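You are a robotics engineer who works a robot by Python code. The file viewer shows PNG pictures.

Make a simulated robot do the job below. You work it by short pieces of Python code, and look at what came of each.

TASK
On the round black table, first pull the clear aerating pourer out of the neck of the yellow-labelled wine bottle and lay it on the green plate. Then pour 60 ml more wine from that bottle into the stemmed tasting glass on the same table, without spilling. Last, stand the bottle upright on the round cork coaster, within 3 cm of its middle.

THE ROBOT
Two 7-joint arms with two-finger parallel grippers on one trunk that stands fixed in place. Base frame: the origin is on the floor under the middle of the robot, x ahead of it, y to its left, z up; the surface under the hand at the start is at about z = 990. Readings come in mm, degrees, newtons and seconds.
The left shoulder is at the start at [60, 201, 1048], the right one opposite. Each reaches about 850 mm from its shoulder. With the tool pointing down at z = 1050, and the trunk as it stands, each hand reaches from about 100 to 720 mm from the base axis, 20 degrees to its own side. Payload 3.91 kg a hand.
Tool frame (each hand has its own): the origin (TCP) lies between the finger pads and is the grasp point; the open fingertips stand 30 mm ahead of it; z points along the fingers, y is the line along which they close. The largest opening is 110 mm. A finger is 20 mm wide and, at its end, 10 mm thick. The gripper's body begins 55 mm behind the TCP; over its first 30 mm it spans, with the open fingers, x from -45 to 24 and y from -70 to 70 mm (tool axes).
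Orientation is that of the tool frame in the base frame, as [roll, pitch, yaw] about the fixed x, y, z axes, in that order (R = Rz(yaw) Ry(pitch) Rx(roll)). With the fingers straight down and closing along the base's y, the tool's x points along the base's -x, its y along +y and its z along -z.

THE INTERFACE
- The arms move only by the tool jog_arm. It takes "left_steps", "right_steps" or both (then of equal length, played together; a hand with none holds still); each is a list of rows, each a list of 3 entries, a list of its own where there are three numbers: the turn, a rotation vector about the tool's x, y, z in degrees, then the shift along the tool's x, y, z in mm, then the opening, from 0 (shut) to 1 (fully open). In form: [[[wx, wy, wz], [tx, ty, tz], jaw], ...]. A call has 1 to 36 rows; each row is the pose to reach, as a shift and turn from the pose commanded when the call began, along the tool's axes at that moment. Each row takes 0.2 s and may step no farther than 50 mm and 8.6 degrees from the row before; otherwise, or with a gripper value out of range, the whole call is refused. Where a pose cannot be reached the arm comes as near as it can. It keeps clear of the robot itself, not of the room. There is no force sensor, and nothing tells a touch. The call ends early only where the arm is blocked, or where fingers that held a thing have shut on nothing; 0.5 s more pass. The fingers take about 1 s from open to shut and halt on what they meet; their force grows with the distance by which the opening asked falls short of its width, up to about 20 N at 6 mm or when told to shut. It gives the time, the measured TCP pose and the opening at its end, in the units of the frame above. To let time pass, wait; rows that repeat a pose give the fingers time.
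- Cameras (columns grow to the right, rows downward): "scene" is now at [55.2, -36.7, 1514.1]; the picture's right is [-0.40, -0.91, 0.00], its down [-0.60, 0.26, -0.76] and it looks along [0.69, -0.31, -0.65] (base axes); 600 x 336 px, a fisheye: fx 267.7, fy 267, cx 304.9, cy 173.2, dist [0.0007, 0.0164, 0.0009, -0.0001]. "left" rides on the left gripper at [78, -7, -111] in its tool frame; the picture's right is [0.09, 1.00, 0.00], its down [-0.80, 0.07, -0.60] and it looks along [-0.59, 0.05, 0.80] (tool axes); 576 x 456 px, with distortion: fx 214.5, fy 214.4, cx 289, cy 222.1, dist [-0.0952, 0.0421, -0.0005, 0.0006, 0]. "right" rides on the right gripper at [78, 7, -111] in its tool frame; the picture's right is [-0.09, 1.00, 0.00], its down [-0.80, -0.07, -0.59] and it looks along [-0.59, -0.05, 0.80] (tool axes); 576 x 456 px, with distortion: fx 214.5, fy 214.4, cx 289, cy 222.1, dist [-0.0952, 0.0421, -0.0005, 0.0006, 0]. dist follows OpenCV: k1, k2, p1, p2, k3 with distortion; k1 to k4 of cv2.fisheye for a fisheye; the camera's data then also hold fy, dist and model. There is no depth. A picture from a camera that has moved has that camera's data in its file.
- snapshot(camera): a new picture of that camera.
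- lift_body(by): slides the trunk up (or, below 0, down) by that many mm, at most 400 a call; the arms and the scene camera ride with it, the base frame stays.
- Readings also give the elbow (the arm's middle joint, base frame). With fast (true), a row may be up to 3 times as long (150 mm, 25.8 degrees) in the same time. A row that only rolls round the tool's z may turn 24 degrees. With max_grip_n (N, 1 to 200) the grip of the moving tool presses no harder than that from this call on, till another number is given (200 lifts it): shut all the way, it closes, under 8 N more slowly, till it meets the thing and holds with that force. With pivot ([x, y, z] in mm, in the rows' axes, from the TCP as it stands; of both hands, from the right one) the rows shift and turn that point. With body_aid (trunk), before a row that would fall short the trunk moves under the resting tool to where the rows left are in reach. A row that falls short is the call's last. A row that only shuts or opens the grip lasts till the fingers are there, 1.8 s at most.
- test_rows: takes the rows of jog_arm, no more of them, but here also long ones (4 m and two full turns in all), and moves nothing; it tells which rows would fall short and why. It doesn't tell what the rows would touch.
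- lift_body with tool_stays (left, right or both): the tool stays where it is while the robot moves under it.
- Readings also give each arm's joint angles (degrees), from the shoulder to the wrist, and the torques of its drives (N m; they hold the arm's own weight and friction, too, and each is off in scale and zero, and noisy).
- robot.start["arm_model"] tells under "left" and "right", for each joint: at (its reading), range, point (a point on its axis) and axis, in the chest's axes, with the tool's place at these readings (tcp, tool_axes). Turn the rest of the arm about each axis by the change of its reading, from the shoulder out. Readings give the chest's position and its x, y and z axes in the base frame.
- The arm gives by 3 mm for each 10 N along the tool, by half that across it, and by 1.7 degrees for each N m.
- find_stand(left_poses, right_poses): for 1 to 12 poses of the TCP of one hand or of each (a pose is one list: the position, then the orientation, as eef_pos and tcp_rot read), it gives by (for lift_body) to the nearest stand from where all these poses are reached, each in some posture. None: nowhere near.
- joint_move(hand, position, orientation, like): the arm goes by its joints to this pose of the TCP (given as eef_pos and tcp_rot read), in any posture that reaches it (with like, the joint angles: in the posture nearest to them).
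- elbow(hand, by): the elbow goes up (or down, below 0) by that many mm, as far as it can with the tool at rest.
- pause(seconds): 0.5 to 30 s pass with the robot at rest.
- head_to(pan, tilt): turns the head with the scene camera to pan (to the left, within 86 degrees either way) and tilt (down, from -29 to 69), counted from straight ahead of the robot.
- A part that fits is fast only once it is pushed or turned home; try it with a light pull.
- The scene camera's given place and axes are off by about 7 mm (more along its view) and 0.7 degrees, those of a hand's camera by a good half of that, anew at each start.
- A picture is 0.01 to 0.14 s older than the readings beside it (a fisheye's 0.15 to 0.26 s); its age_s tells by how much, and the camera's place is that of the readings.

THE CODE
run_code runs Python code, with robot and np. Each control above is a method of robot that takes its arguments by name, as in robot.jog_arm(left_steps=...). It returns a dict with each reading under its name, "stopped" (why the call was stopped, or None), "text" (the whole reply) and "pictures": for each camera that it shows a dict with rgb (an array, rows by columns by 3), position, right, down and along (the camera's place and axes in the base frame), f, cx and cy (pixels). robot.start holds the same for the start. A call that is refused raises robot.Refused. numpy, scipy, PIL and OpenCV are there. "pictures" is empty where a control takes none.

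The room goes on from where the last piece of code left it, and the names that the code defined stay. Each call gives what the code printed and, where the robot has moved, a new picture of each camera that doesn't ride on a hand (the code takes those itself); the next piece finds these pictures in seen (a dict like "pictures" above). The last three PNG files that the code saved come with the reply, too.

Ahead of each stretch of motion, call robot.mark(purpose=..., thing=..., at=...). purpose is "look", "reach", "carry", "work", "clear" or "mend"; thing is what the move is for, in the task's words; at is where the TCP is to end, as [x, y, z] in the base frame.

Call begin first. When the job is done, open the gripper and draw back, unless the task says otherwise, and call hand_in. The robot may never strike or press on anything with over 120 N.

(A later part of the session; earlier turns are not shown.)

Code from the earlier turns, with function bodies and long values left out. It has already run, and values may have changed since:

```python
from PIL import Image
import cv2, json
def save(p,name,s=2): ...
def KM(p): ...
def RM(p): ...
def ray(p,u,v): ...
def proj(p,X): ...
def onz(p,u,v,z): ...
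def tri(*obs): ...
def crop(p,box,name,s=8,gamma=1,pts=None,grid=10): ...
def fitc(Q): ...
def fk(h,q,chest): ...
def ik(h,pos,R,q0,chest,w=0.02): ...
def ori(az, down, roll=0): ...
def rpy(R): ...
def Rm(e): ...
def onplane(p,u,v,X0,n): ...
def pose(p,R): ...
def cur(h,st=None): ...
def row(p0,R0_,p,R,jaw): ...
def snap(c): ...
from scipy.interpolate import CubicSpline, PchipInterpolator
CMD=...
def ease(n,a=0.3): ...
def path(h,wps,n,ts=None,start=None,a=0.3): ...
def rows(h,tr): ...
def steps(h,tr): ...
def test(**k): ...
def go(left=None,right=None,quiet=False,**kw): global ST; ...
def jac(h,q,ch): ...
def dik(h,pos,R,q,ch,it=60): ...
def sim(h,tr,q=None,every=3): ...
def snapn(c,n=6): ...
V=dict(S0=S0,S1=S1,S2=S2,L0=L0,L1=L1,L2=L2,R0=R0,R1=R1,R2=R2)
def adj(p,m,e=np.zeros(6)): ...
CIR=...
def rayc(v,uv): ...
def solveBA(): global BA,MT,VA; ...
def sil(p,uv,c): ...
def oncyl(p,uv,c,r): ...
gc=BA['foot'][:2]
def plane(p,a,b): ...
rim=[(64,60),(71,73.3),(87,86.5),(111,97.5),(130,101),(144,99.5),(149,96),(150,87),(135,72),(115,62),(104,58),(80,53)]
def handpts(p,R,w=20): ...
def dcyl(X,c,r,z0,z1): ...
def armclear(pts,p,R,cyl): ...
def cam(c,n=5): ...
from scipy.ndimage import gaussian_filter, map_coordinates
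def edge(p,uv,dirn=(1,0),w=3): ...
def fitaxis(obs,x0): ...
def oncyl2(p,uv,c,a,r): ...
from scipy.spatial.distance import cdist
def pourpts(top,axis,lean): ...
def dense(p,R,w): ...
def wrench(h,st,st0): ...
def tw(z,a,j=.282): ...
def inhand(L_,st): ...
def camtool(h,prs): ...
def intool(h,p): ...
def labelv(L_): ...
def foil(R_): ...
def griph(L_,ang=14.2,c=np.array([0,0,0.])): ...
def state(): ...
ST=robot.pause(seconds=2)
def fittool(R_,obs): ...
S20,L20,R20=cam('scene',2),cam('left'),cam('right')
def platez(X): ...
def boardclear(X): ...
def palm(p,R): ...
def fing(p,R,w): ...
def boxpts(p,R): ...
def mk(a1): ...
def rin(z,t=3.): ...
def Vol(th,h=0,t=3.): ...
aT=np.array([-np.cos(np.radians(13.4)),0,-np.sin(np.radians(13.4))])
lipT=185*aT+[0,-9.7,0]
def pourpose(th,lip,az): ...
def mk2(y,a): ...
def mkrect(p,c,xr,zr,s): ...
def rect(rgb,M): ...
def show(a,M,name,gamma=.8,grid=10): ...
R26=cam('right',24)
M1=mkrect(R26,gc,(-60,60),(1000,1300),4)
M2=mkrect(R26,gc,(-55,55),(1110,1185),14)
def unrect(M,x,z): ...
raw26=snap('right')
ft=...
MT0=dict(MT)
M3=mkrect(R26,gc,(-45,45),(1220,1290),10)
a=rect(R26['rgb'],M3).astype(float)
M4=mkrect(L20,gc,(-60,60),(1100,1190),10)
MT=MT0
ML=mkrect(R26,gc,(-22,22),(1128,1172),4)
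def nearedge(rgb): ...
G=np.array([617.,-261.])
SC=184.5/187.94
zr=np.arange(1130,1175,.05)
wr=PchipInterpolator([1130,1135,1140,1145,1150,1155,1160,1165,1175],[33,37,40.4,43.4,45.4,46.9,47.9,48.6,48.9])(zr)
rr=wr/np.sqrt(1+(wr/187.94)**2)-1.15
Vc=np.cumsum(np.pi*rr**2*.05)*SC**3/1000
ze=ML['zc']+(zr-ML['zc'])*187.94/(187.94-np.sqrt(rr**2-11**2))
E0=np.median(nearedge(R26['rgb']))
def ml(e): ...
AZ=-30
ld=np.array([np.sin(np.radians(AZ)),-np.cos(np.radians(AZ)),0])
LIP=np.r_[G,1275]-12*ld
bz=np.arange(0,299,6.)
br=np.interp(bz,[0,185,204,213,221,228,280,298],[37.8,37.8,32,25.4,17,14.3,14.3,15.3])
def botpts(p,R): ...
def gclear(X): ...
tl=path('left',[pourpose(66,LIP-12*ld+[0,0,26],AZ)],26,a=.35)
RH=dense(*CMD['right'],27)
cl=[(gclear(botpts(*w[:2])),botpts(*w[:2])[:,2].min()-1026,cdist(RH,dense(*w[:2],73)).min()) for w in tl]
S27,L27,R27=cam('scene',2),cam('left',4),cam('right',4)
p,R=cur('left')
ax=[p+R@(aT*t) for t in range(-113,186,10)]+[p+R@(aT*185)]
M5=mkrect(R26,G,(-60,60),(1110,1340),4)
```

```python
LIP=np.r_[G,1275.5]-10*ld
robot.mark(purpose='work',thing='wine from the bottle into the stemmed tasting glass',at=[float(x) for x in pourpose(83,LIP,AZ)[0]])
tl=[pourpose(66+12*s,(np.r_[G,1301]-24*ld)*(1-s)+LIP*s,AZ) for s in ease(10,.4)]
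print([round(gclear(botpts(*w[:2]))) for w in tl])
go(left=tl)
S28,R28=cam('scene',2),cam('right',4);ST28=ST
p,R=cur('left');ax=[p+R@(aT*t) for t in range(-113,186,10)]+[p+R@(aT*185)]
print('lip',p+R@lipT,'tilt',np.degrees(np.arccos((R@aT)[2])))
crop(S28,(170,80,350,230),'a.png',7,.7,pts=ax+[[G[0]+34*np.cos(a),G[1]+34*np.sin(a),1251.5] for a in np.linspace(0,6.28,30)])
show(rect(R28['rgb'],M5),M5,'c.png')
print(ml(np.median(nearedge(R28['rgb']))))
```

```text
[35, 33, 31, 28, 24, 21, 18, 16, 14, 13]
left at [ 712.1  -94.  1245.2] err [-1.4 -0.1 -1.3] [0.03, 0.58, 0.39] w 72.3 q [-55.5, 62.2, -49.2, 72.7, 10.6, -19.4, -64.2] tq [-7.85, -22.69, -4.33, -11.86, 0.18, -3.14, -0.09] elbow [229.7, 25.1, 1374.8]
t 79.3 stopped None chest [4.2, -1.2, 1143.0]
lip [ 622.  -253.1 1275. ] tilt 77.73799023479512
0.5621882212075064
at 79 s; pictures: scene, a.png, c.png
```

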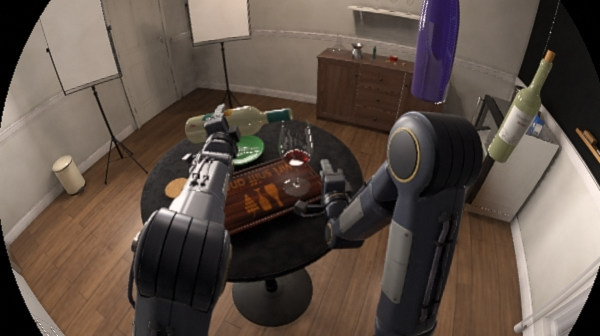

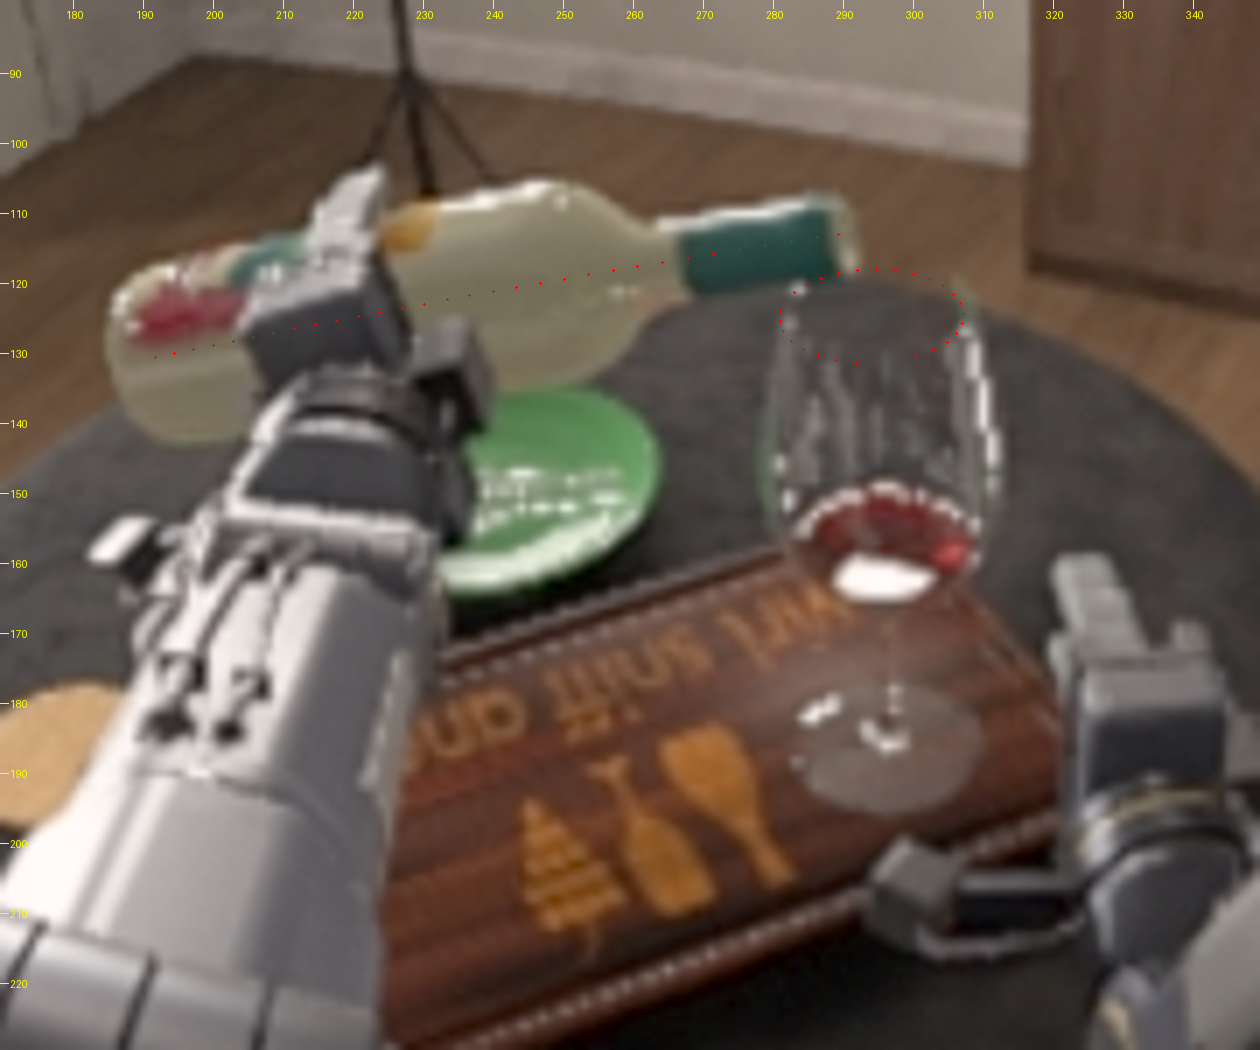

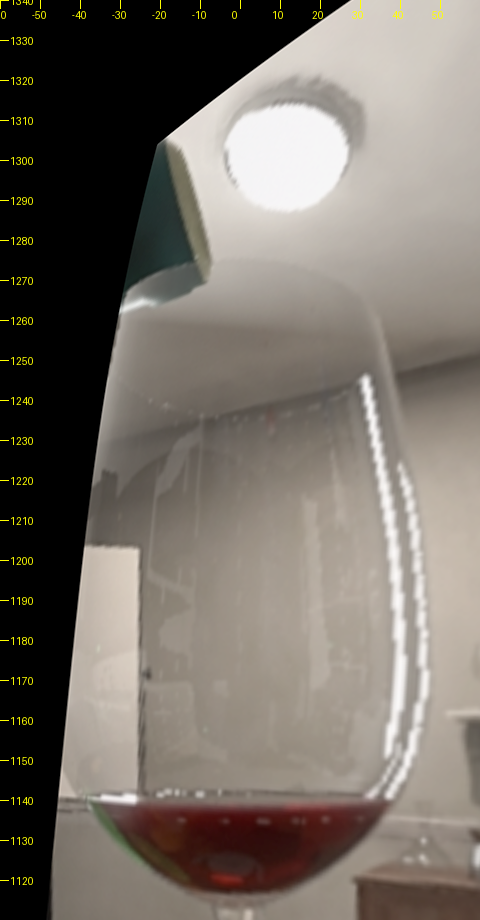

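```python
import time
E0=np.median(nearedge(R28['rgb']))
MS=mkrect(R26,G,(-22,28),(1175,1255),1)
def sprof(rgb): return cv2.remap(rgb,MS['mx'],MS['my'],cv2.INTER_LINEAR)[...,1].astype(float)
ref=sprof(R28['rgb'])
def stream(rgb):
    d=1-sprof(rgb)/ref;d-=np.median(d,axis=1,keepdims=True);return float(np.median(gaussian_filter(d,(2,0)).max(1)))
LOG=[];FR=[]
def read(th):
    r=robot.snapshot(camera='right');rgb=r['pictures']['right']['rgb'];e=nearedge(rgb)
    t=r.get('time_s',ST['time_s']);v=ml(np.median(e)) if len(e)>8 else np.nan;s=stream(rgb)
    LOG.append((t,th,v,s));FR.append(rgb);return t,v,s
def rate(win=1.4):
    L=np.array(LOG);L=L[(L[:,0]>L[-1,0]-win)&np.isfinite(L[:,2])]
    return max(0,np.polyfit(L[:,0]-L[0,0],L[:,2],1)[0]) if len(L)>1 and np.ptp(L[:,0])>.25 else 0
print([read(78) for _ in range(3)],'time_s' in robot.snapshot(camera='right'))
assert max(l[3] for l in LOG)<.045
th=78.;thon=None;exc=36;why='loop end';TARGET=60.
try:
    for it in range(300):
        t,v,s=read(th);Q=rate()
        if not np.isfinite(v): why='level lost';break
        if thon is None and (s>.08 or v>1.2): thon=th-.3;ton=t;tl_=t
        if v+Q*.62>=TARGET-.3: why='target';break
        if thon is None: new=th+(1. if th<79.5 else .5)
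        else:
            if t-ton>30 or th-thon>4.2: why='guard';break
            if Q<3.5 and t-tl_>1.5 and v<48: exc+=8;tl_=t
            new=min(th+.6,thon+(v+exc)/38)
            if Q>8 or (v+Q*2>TARGET-2 and Q>1.2): new=th
        if new>89: why='max tilt';break
        if new-th>=.08:
            th=new;go(left=[pourpose(th,LIP,AZ)],quiet=True)
            if ST['stopped']: why='stopped';break
        elif s>.08: time.sleep(.1)
        else: ST=robot.pause(seconds=.5)
finally:
    go(left=[pourpose(a,LIP+[0,0,dz],AZ) for a,dz in((th-3,.5),(th-6.5,1.5),(th-9,2.5),(th-10,3))])
print(why,th,thon)
for _ in range(3): read(th-10);time.sleep(.2)
for l in LOG: print(np.round(l,2).tolist())
ids=np.linspace(3,len(FR)-1,10).astype(int);M6=mkrect(R26,G,(-50,52),(1105,1305),3)
ims=[show(rect(FR[i],M6),M6,None) for i in ids];W,H=ims[0].size;im=Image.new('RGB',(W*5,H*2))
for k,x in enumerate(ims): im.paste(x,(W*(k%5),H*(k//5)))
im.save('a.png')
```

```text
[(79.3, 0.02852556104699744, 0.00980424259295046), (79.3, 0.05623427044162099, 0.0098612774219359), (79.3, 0.07895926695028521, 0.010325825802176985)] False
left at [ 711.5  -99.4 1232.9] err [-0.4 -2.7 -0.8] [0.02, 0.34, 0.01] w 72.3 q [-54.5, 62.5, -46.8, 73.0, 11.7, -20.0, -61.8] tq [-7.38, -22.76, -3.98, -11.6, 0.07, -3.21, -0.11] elbow [234.7, 24.0, 1373.2]
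t 90.1 stopped None chest [4.2, -1.1, 1143.0]
target 83.0 82.7
[79.3, 78.0, 0.03, 0.01]
[79.3, 78.0, 0.06, 0.01]
[79.3, 78.0, 0.08, 0.01]
[79.3, 78.0, 0.05, 0.01]
[80.5, 79.0, 0.11, 0.02]
[81.1, 80.0, 0.13, 0.01]
[81.6, 80.5, 0.06, 0.01]
[82.1, 81.0, -0.15, 0.02]
[82.6, 81.5, 0.06, 0.01]
[83.1, 82.0, 0.01, 0.01]
[83.5, 82.5, 0.31, 0.03]
[84.1, 83.0, 7.71, 0.08]
[84.1, 83.0, 8.38, 0.3]
[84.1, 83.0, 7.8, 0.63]
[84.1, 83.0, 10.67, 0.64]
[84.1, 83.0, 14.17, 0.65]
[84.1, 83.0, 12.98, 0.58]
[84.1, 83.0, 15.6, 0.62]
[84.1, 83.0, 18.31, 0.56]
[84.1, 83.0, 19.14, 0.54]
[84.1, 83.0, 17.65, 0.54]
[84.1, 83.0, 24.06, 0.49]
[84.1, 83.0, 20.15, 0.55]
[84.1, 83.0, 22.43, 0.56]
[84.1, 83.0, 27.04, 0.48]
[84.1, 83.0, 22.47, 0.5]
[84.1, 83.0, 27.19, 0.48]
[84.1, 83.0, 25.11, 0.51]
[84.1, 83.0, 24.4, 0.51]
[84.1, 83.0, 30.22, 0.49]
[84.1, 83.0, 26.53, 0.46]
[84.1, 83.0, 30.14, 0.38]
[84.1, 83.0, 31.46, 0.48]
[84.1, 83.0, 30.97, 0.4]
[84.1, 83.0, 29.34, 0.29]
[84.1, 83.0, 33.99, 0.36]
[84.1, 83.0, 32.76, 0.34]
[84.1, 83.0, 35.43, 0.39]
[84.1, 83.0, 32.89, 0.42]
[84.1, 83.0, 35.01, 0.37]
[84.1, 83.0, 36.98, 0.36]
[84.1, 83.0, 37.6, 0.27]
[84.1, 83.0, 37.47, 0.32]
[84.1, 83.0, 39.08, 0.28]
[84.1, 83.0, 38.89, 0.16]
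[84.1, 83.0, 38.06, 0.31]
[84.1, 83.0, 39.08, 0.13]
[84.1, 83.0, 39.67, 0.11]
[84.1, 83.0, 39.58, 0.22]
[84.1, 83.0, 40.51, 0.16]
[90.1, 73.0, 41.68, 0.03]
[90.1, 73.0, 41.57, 0.03]
[90.1, 73.0, 41.53, 0.03]
at 91 s; pictures: scene, a.png
```

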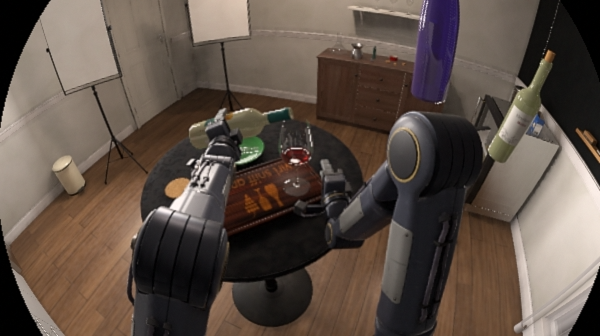

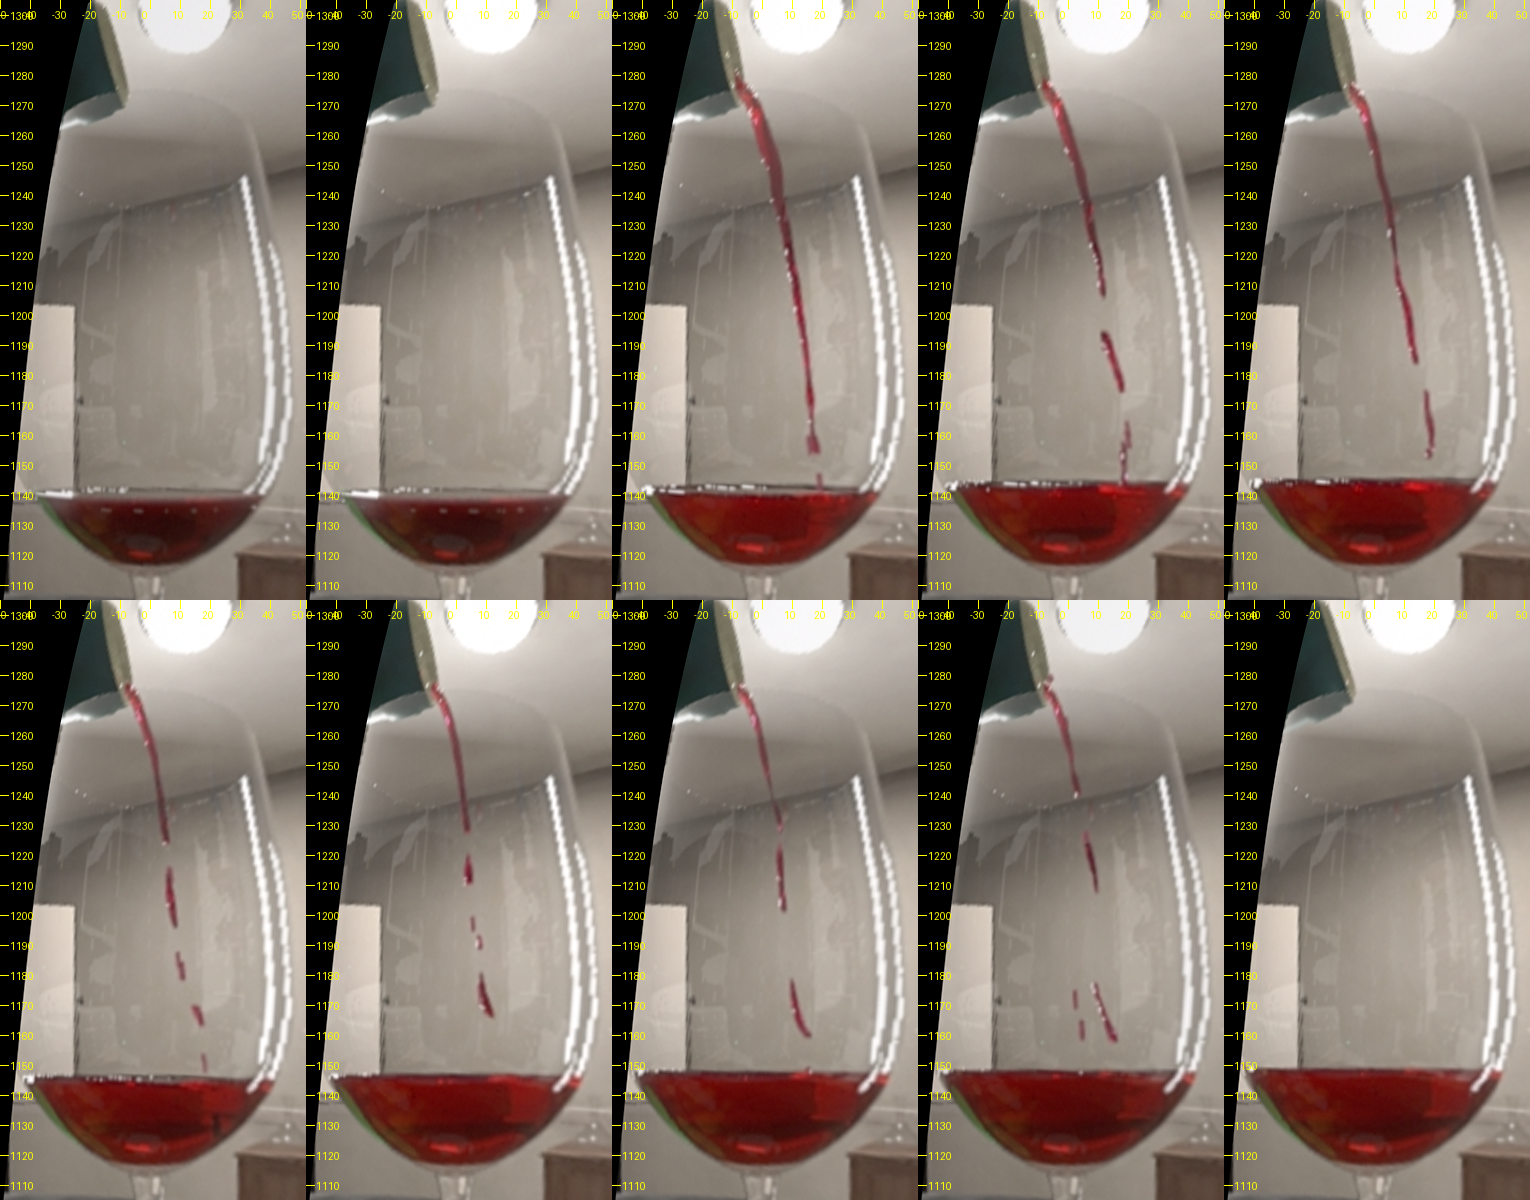

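```python
M7=mkrect(R26,G,(-48,50),(1110,1160),8)
ids=[9,10,11,12,13,14]
ims=[show(rect(FR[i],M7),M7,None,.7,5) for i in ids];W,H=ims[0].size;im=Image.new('RGB',(W*2,H*3))
for k,x in enumerate(ims): im.paste(x,(W*(k%2),H*(k//2)))
im.save('a.png')
ims=[show(rect(FR[i],M6),M6,None) for i in [10,11,12,13,14]];W,H=ims[0].size;im=Image.new('RGB',(W*5,H))
for k,x in enumerate(ims): im.paste(x,(W*k,0))
im.save('b.png')
R29=cam('right',12);show(rect(R29['rgb'],M2),M2,'c.png',grid=5);print(ml(np.median(nearedge(R29['rgb']))),nearedge(R29['rgb']))
print(robot.snapshot(camera='right')['text'])
```

```text
34.29608336629143 [1147.  1147.5 1146.8 1146.6 1147.3 1147.5 1146.7 1146.7 1147.1 1147.1 1147.  1147.  1147.1 1147.2 1147.2 1147.1 1146.8 1146.9 1147.1 1147.  1146.4
 1146.9 1147.  1146.9 1147.1 1147.  1147.  1147.  1146.9 1147.  1147.  1147.  1146.9 1146.9 1147.  1147.  1146.6 1146.9 1147.1 1147.1 1146.8 1146.2
 1146.3 1146.6]
taken
at 93 s; pictures: a.png, b.png, c.png
```

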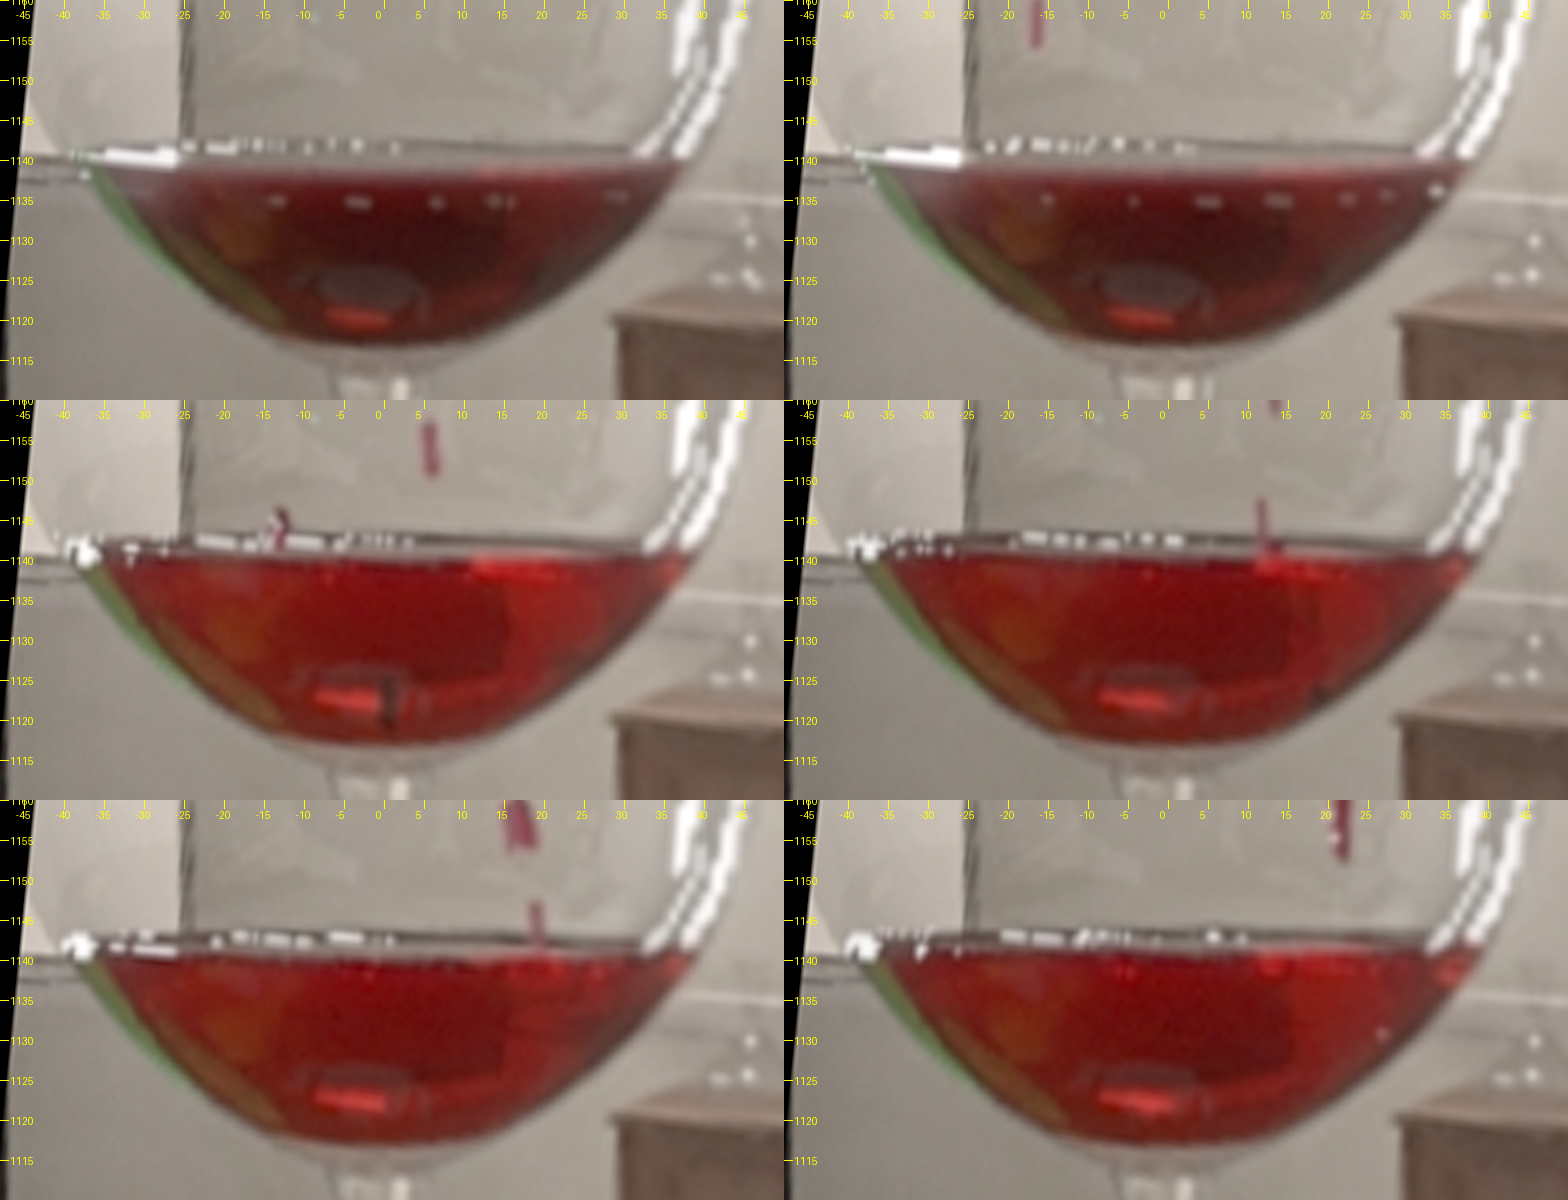

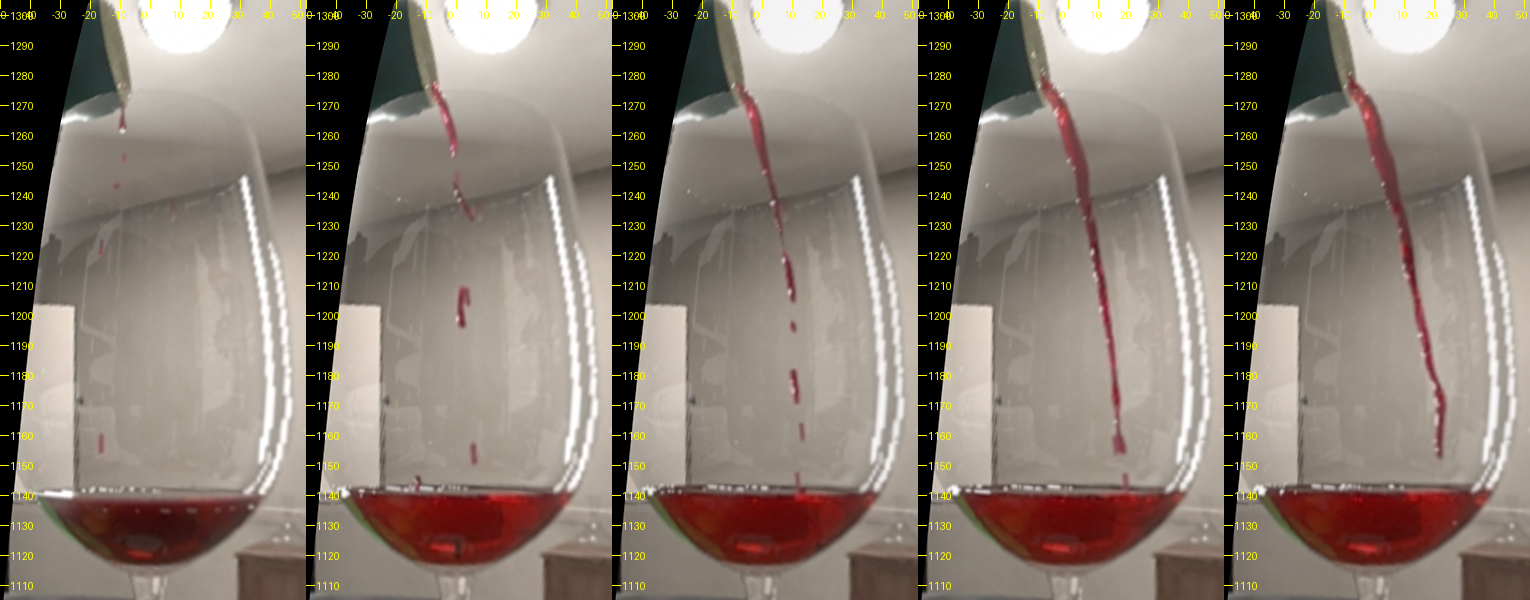

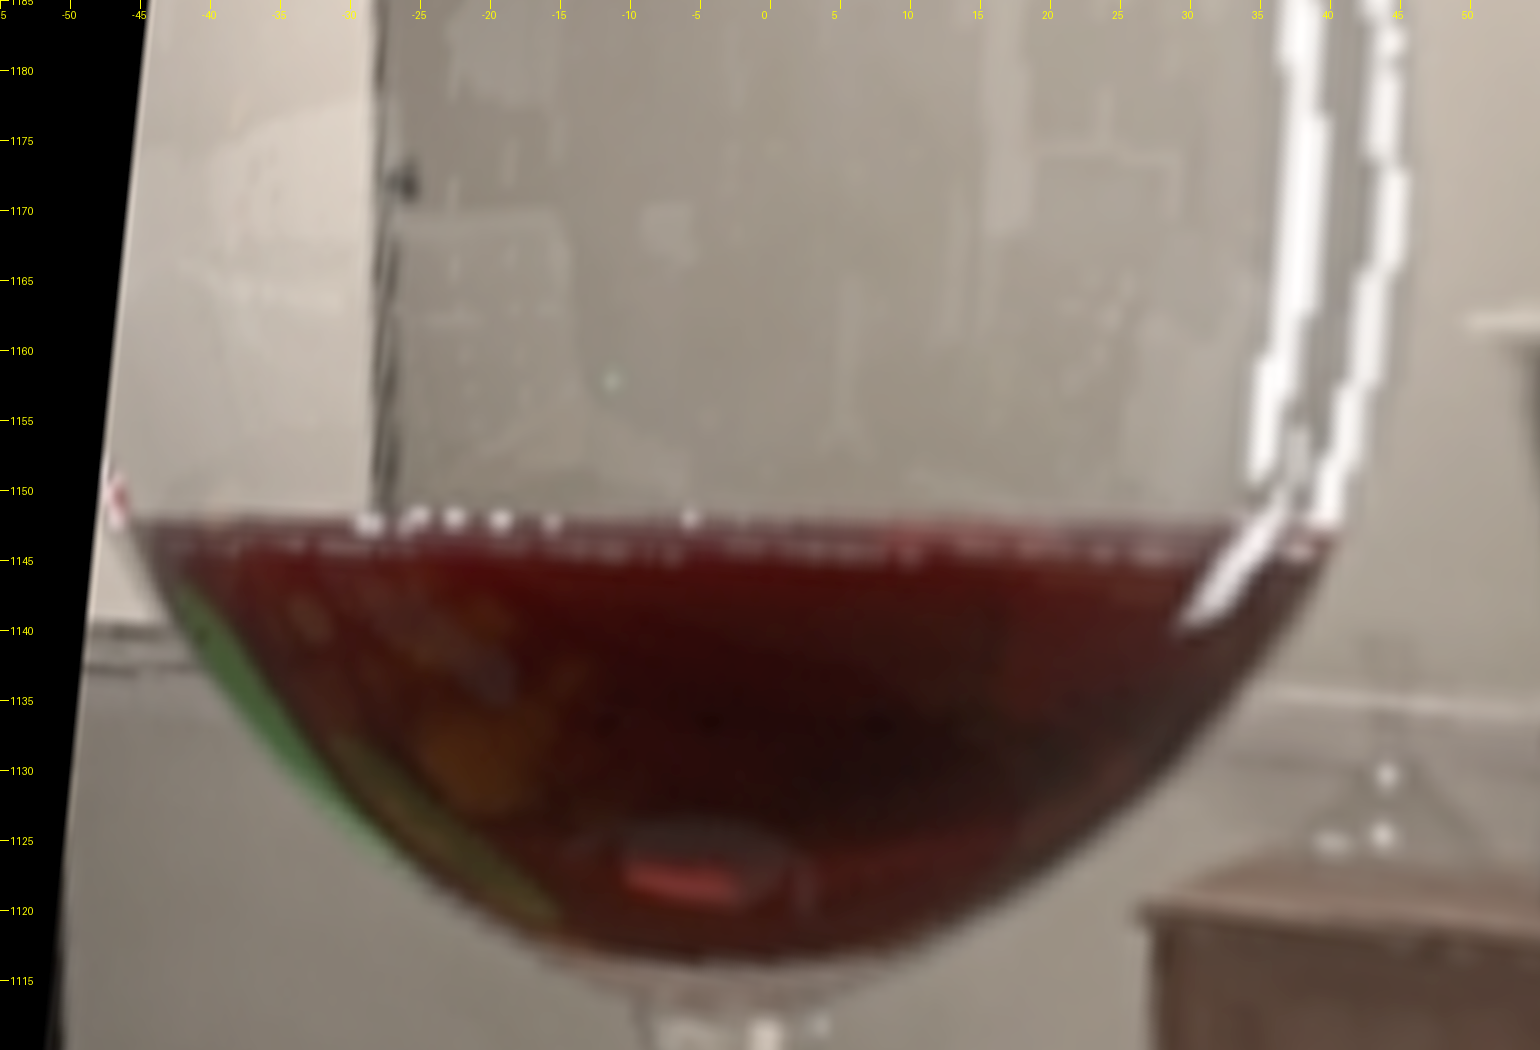

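```python
LOG1,FR1=LOG,FR;LOG=[];FR=[];OFF=7.6
def bright(rgb): return float(np.median(cv2.remap(rgb,ML['mx'][150:170],ML['my'][150:170],cv2.INTER_LINEAR)[...,0]))
bs,bd=bright(R29['rgb']),bright(FR1[-1]);print(bs,bd,bright(FR1[5]),bright(FR1[20]))
def read(th):
    rgb=robot.snapshot(camera='right')['pictures']['right']['rgb'];e=nearedge(rgb);dyn=bright(rgb)>(bs+bd)/2
    v=(ml(np.median(e))-OFF*dyn) if len(e)>8 else np.nan;s=stream(rgb);LOG.append((clock,th,v,s,dyn));FR.append(rgb);return v,s
def est(win=1.05):
    L=np.array(LOG);L=L[(L[:,0]>L[-1,0]-win)&np.isfinite(L[:,2])]
    if len(L)<3 or np.ptp(L[:,0])<.45: return L[:,2].mean(),0
    k=np.polyfit(L[:,0]-L[-1,0],L[:,2],1);return k[1],float(np.clip(k[0],0,22))
robot.mark(purpose='work',thing='wine from the bottle into the stemmed tasting glass',at=[float(x) for x in pourpose(83.6,LIP,AZ)[0]])
why='loop end';th=83.1
try:
    go(left=[pourpose(73+(th-73)*s,LIP+[0,0,3*(1-s)],AZ) for s in ease(12,.5)],quiet=True)
    clock=t0=tl_=ST['time_s']
    for it in range(250):
        v,s=read(th);ve,Q=est()
        if not np.isfinite(v): why='level lost';break
        if ve+Q*.5>=59.7: why='target';break
        if clock-t0>22 or th>84.8: why='guard';break
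        if clock-tl_>.7 and ((Q<4.5 and ve<47) or (Q<2.8 and ve<55) or Q<1.):
            th+=.3 if ve<47 else .2 if ve<55 else .12
            go(left=[pourpose(th,LIP,AZ)],quiet=True);clock=tl_=ST['time_s']
            if ST['stopped']: why='stopped';break
        else: time.sleep(.1);clock+=.125
finally:
    go(left=[pourpose(a,LIP+[0,0,dz],AZ) for a,dz in((th-3,.5),(th-6.5,1.5),(th-9,2.5),(th-10,3))])
print(why,th);clock=ST['time_s']
for _ in range(3): read(th-10);time.sleep(.2)
for l in LOG: print(np.round(l,2).tolist())
ids=np.linspace(0,len(FR)-1,10).astype(int)
ims=[show(rect(FR[i],M6),M6,None) for i in ids];W,H=ims[0].size;im=Image.new('RGB',(W*5,H*2))
for k,x in enumerate(ims): im.paste(x,(W*(k%5),H*(k//5)))
im.save('a.png')
```

```text
26.0 60.0 39.0 73.0
left at [ 712.2  -97.5 1235. ] err [-0.1 -1.5 -1.8] [0.35, 0.3, 0.27] w 72.3 q [-55.0, 62.6, -47.8, 72.9, 11.4, -19.6, -62.0] tq [-7.29, -22.47, -4.4, -11.76, 0.16, -3.1, -0.1] elbow [231.3, 23.5, 1371.1]
t 102.6 stopped None chest [4.1, -1.3, 1143.0]
target 83.99999999999999
[95.3, 83.1, 34.26, 0.02, 1.0]
[95.42, 83.1, 33.83, 0.01, 1.0]
[95.55, 83.1, 34.55, 0.08, 1.0]
[95.68, 83.1, 34.07, 0.11, 1.0]
[95.8, 83.1, 35.09, 0.06, 1.0]
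[95.92, 83.1, 34.08, 0.03, 1.0]
[96.05, 83.1, 35.68, 0.07, 1.0]
[96.7, 83.4, 35.82, 0.05, 1.0]
[96.82, 83.4, 35.84, 0.02, 1.0]
[96.95, 83.4, 36.83, 0.03, 1.0]
[97.08, 83.4, 36.9, 0.07, 1.0]
[97.2, 83.4, 37.21, 0.04, 1.0]
[97.32, 83.4, 36.39, 0.11, 1.0]
[97.45, 83.4, 37.21, 0.15, 1.0]
[98.0, 83.7, 41.29, 0.37, 1.0]
[98.12, 83.7, 40.48, 0.25, 1.0]
[98.25, 83.7, 40.76, 0.28, 1.0]
[98.38, 83.7, 44.74, 0.12, 1.0]
[98.5, 83.7, 40.69, 0.09, 1.0]
[98.62, 83.7, 42.13, 0.15, 1.0]
[98.75, 83.7, 44.67, 0.3, 1.0]
[99.3, 84.0, 44.31, 0.13, 1.0]
[99.42, 84.0, 44.32, 0.42, 1.0]
[99.55, 84.0, 49.31, 0.53, 1.0]
[99.68, 84.0, 46.17, 0.63, 1.0]
[99.8, 84.0, 48.47, 0.65, 1.0]
[99.92, 84.0, 51.05, 0.53, 1.0]
[100.05, 84.0, 48.38, 0.32, 1.0]
[100.18, 84.0, 53.69, 0.26, 1.0]
[100.3, 84.0, 52.56, 0.46, 1.0]
[100.42, 84.0, 51.3, 0.36, 1.0]
[100.55, 84.0, 55.47, 0.4, 1.0]
[100.68, 84.0, 52.76, 0.17, 1.0]
[100.8, 84.0, 53.38, 0.38, 1.0]
[100.92, 84.0, 56.27, 0.52, 1.0]
[101.05, 84.0, 56.49, 0.44, 1.0]
[101.18, 84.0, 55.34, 0.3, 1.0]
[101.3, 84.0, 55.98, 0.28, 1.0]
[101.42, 84.0, 59.21, 0.26, 1.0]
[102.6, 74.0, 60.16, 0.04, 1.0]
[102.6, 74.0, 59.91, 0.03, 1.0]
[102.6, 74.0, 60.23, 0.03, 1.0]
at 103 s; pictures: scene, a.png
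```

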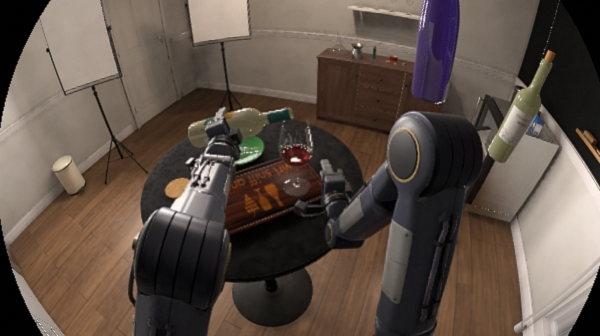

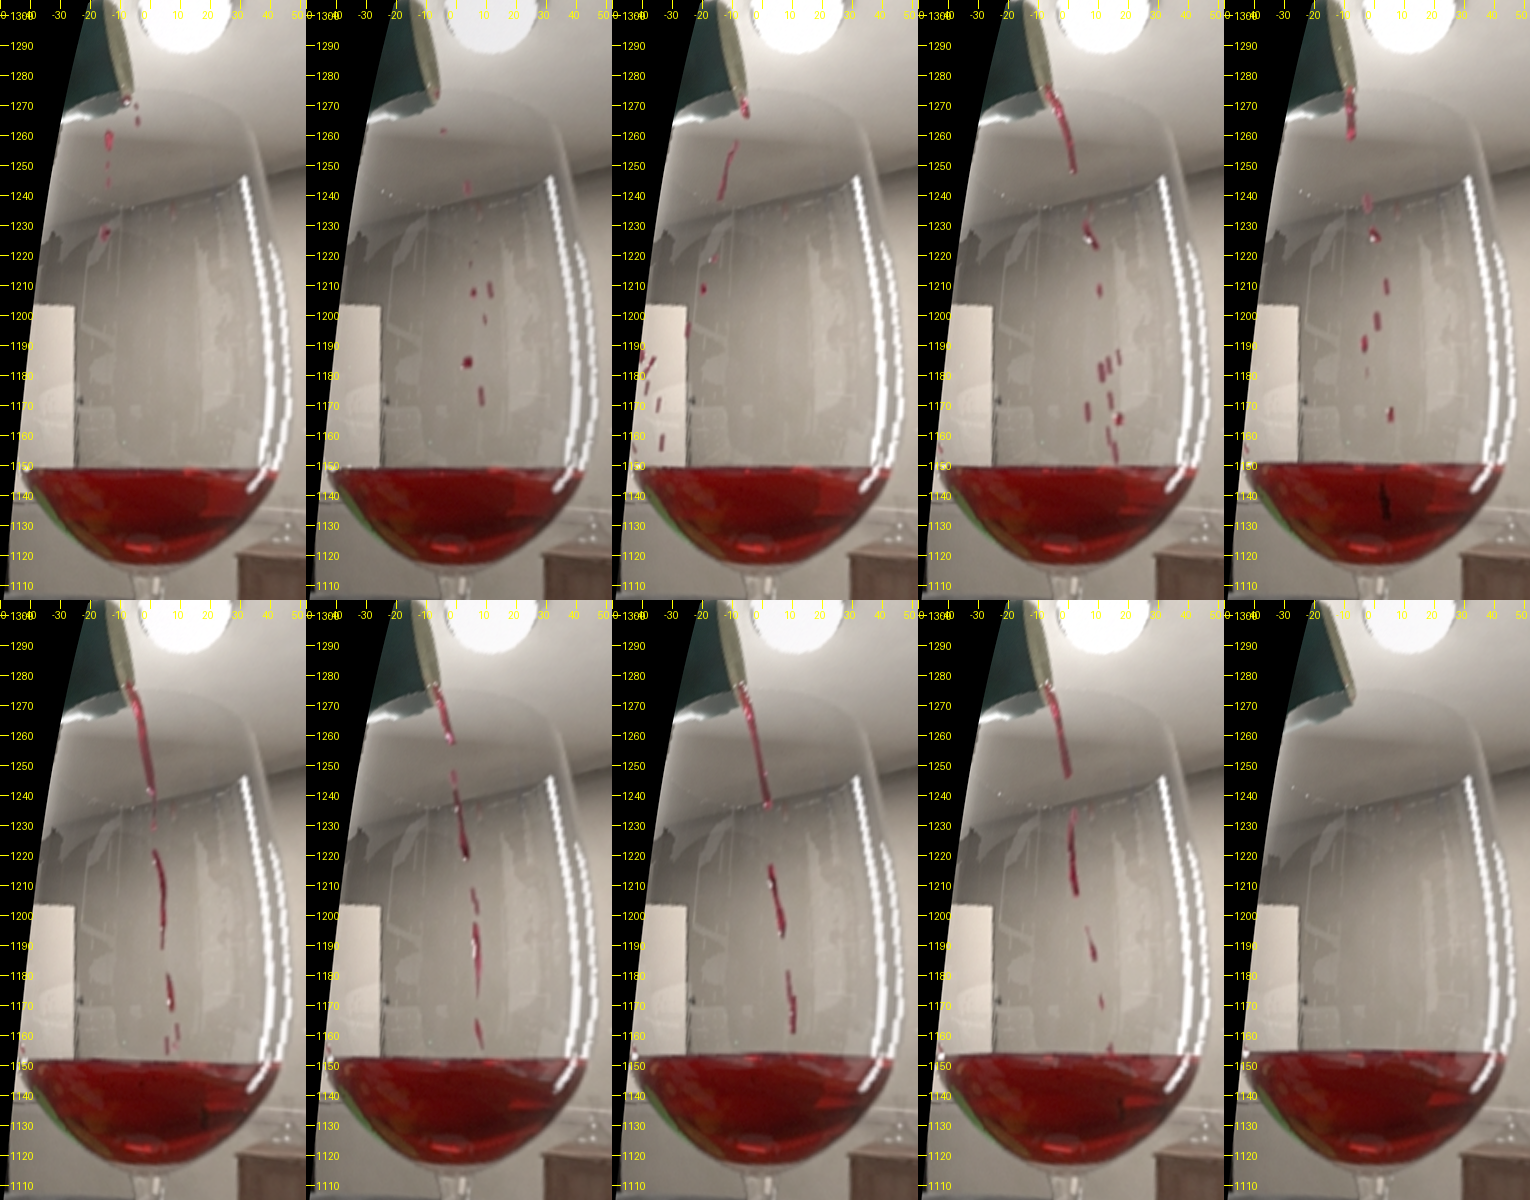

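```python
time.sleep(2.5);snap('right');time.sleep(1)
R30=cam('right',12);S30=cam('scene',2);L30=cam('left',3)
e=nearedge(R30['rgb']);print(bright(R30['rgb']),np.median(e),ml(np.median(e)))
show(rect(R30['rgb'],M2),M2,'a.png',grid=5)
Image.fromarray(np.vstack([(255*(R28['rgb'][:250,:330]/255.)**.6).astype(np.uint8),(255*(R30['rgb'][:250,:330]/255.)**.6).astype(np.uint8)])).resize((990,1500),Image.BICUBIC).save('b.png')
crop(S30,(170,80,350,230),'c.png',7,.7)
print('grip h',griph(L30,13.4)+48.6)
```

```text
26.0 1152.9269318181819 59.67956607302004
grip h 113.56596346372012
at 107 s; pictures: a.png, b.png, c.png
```

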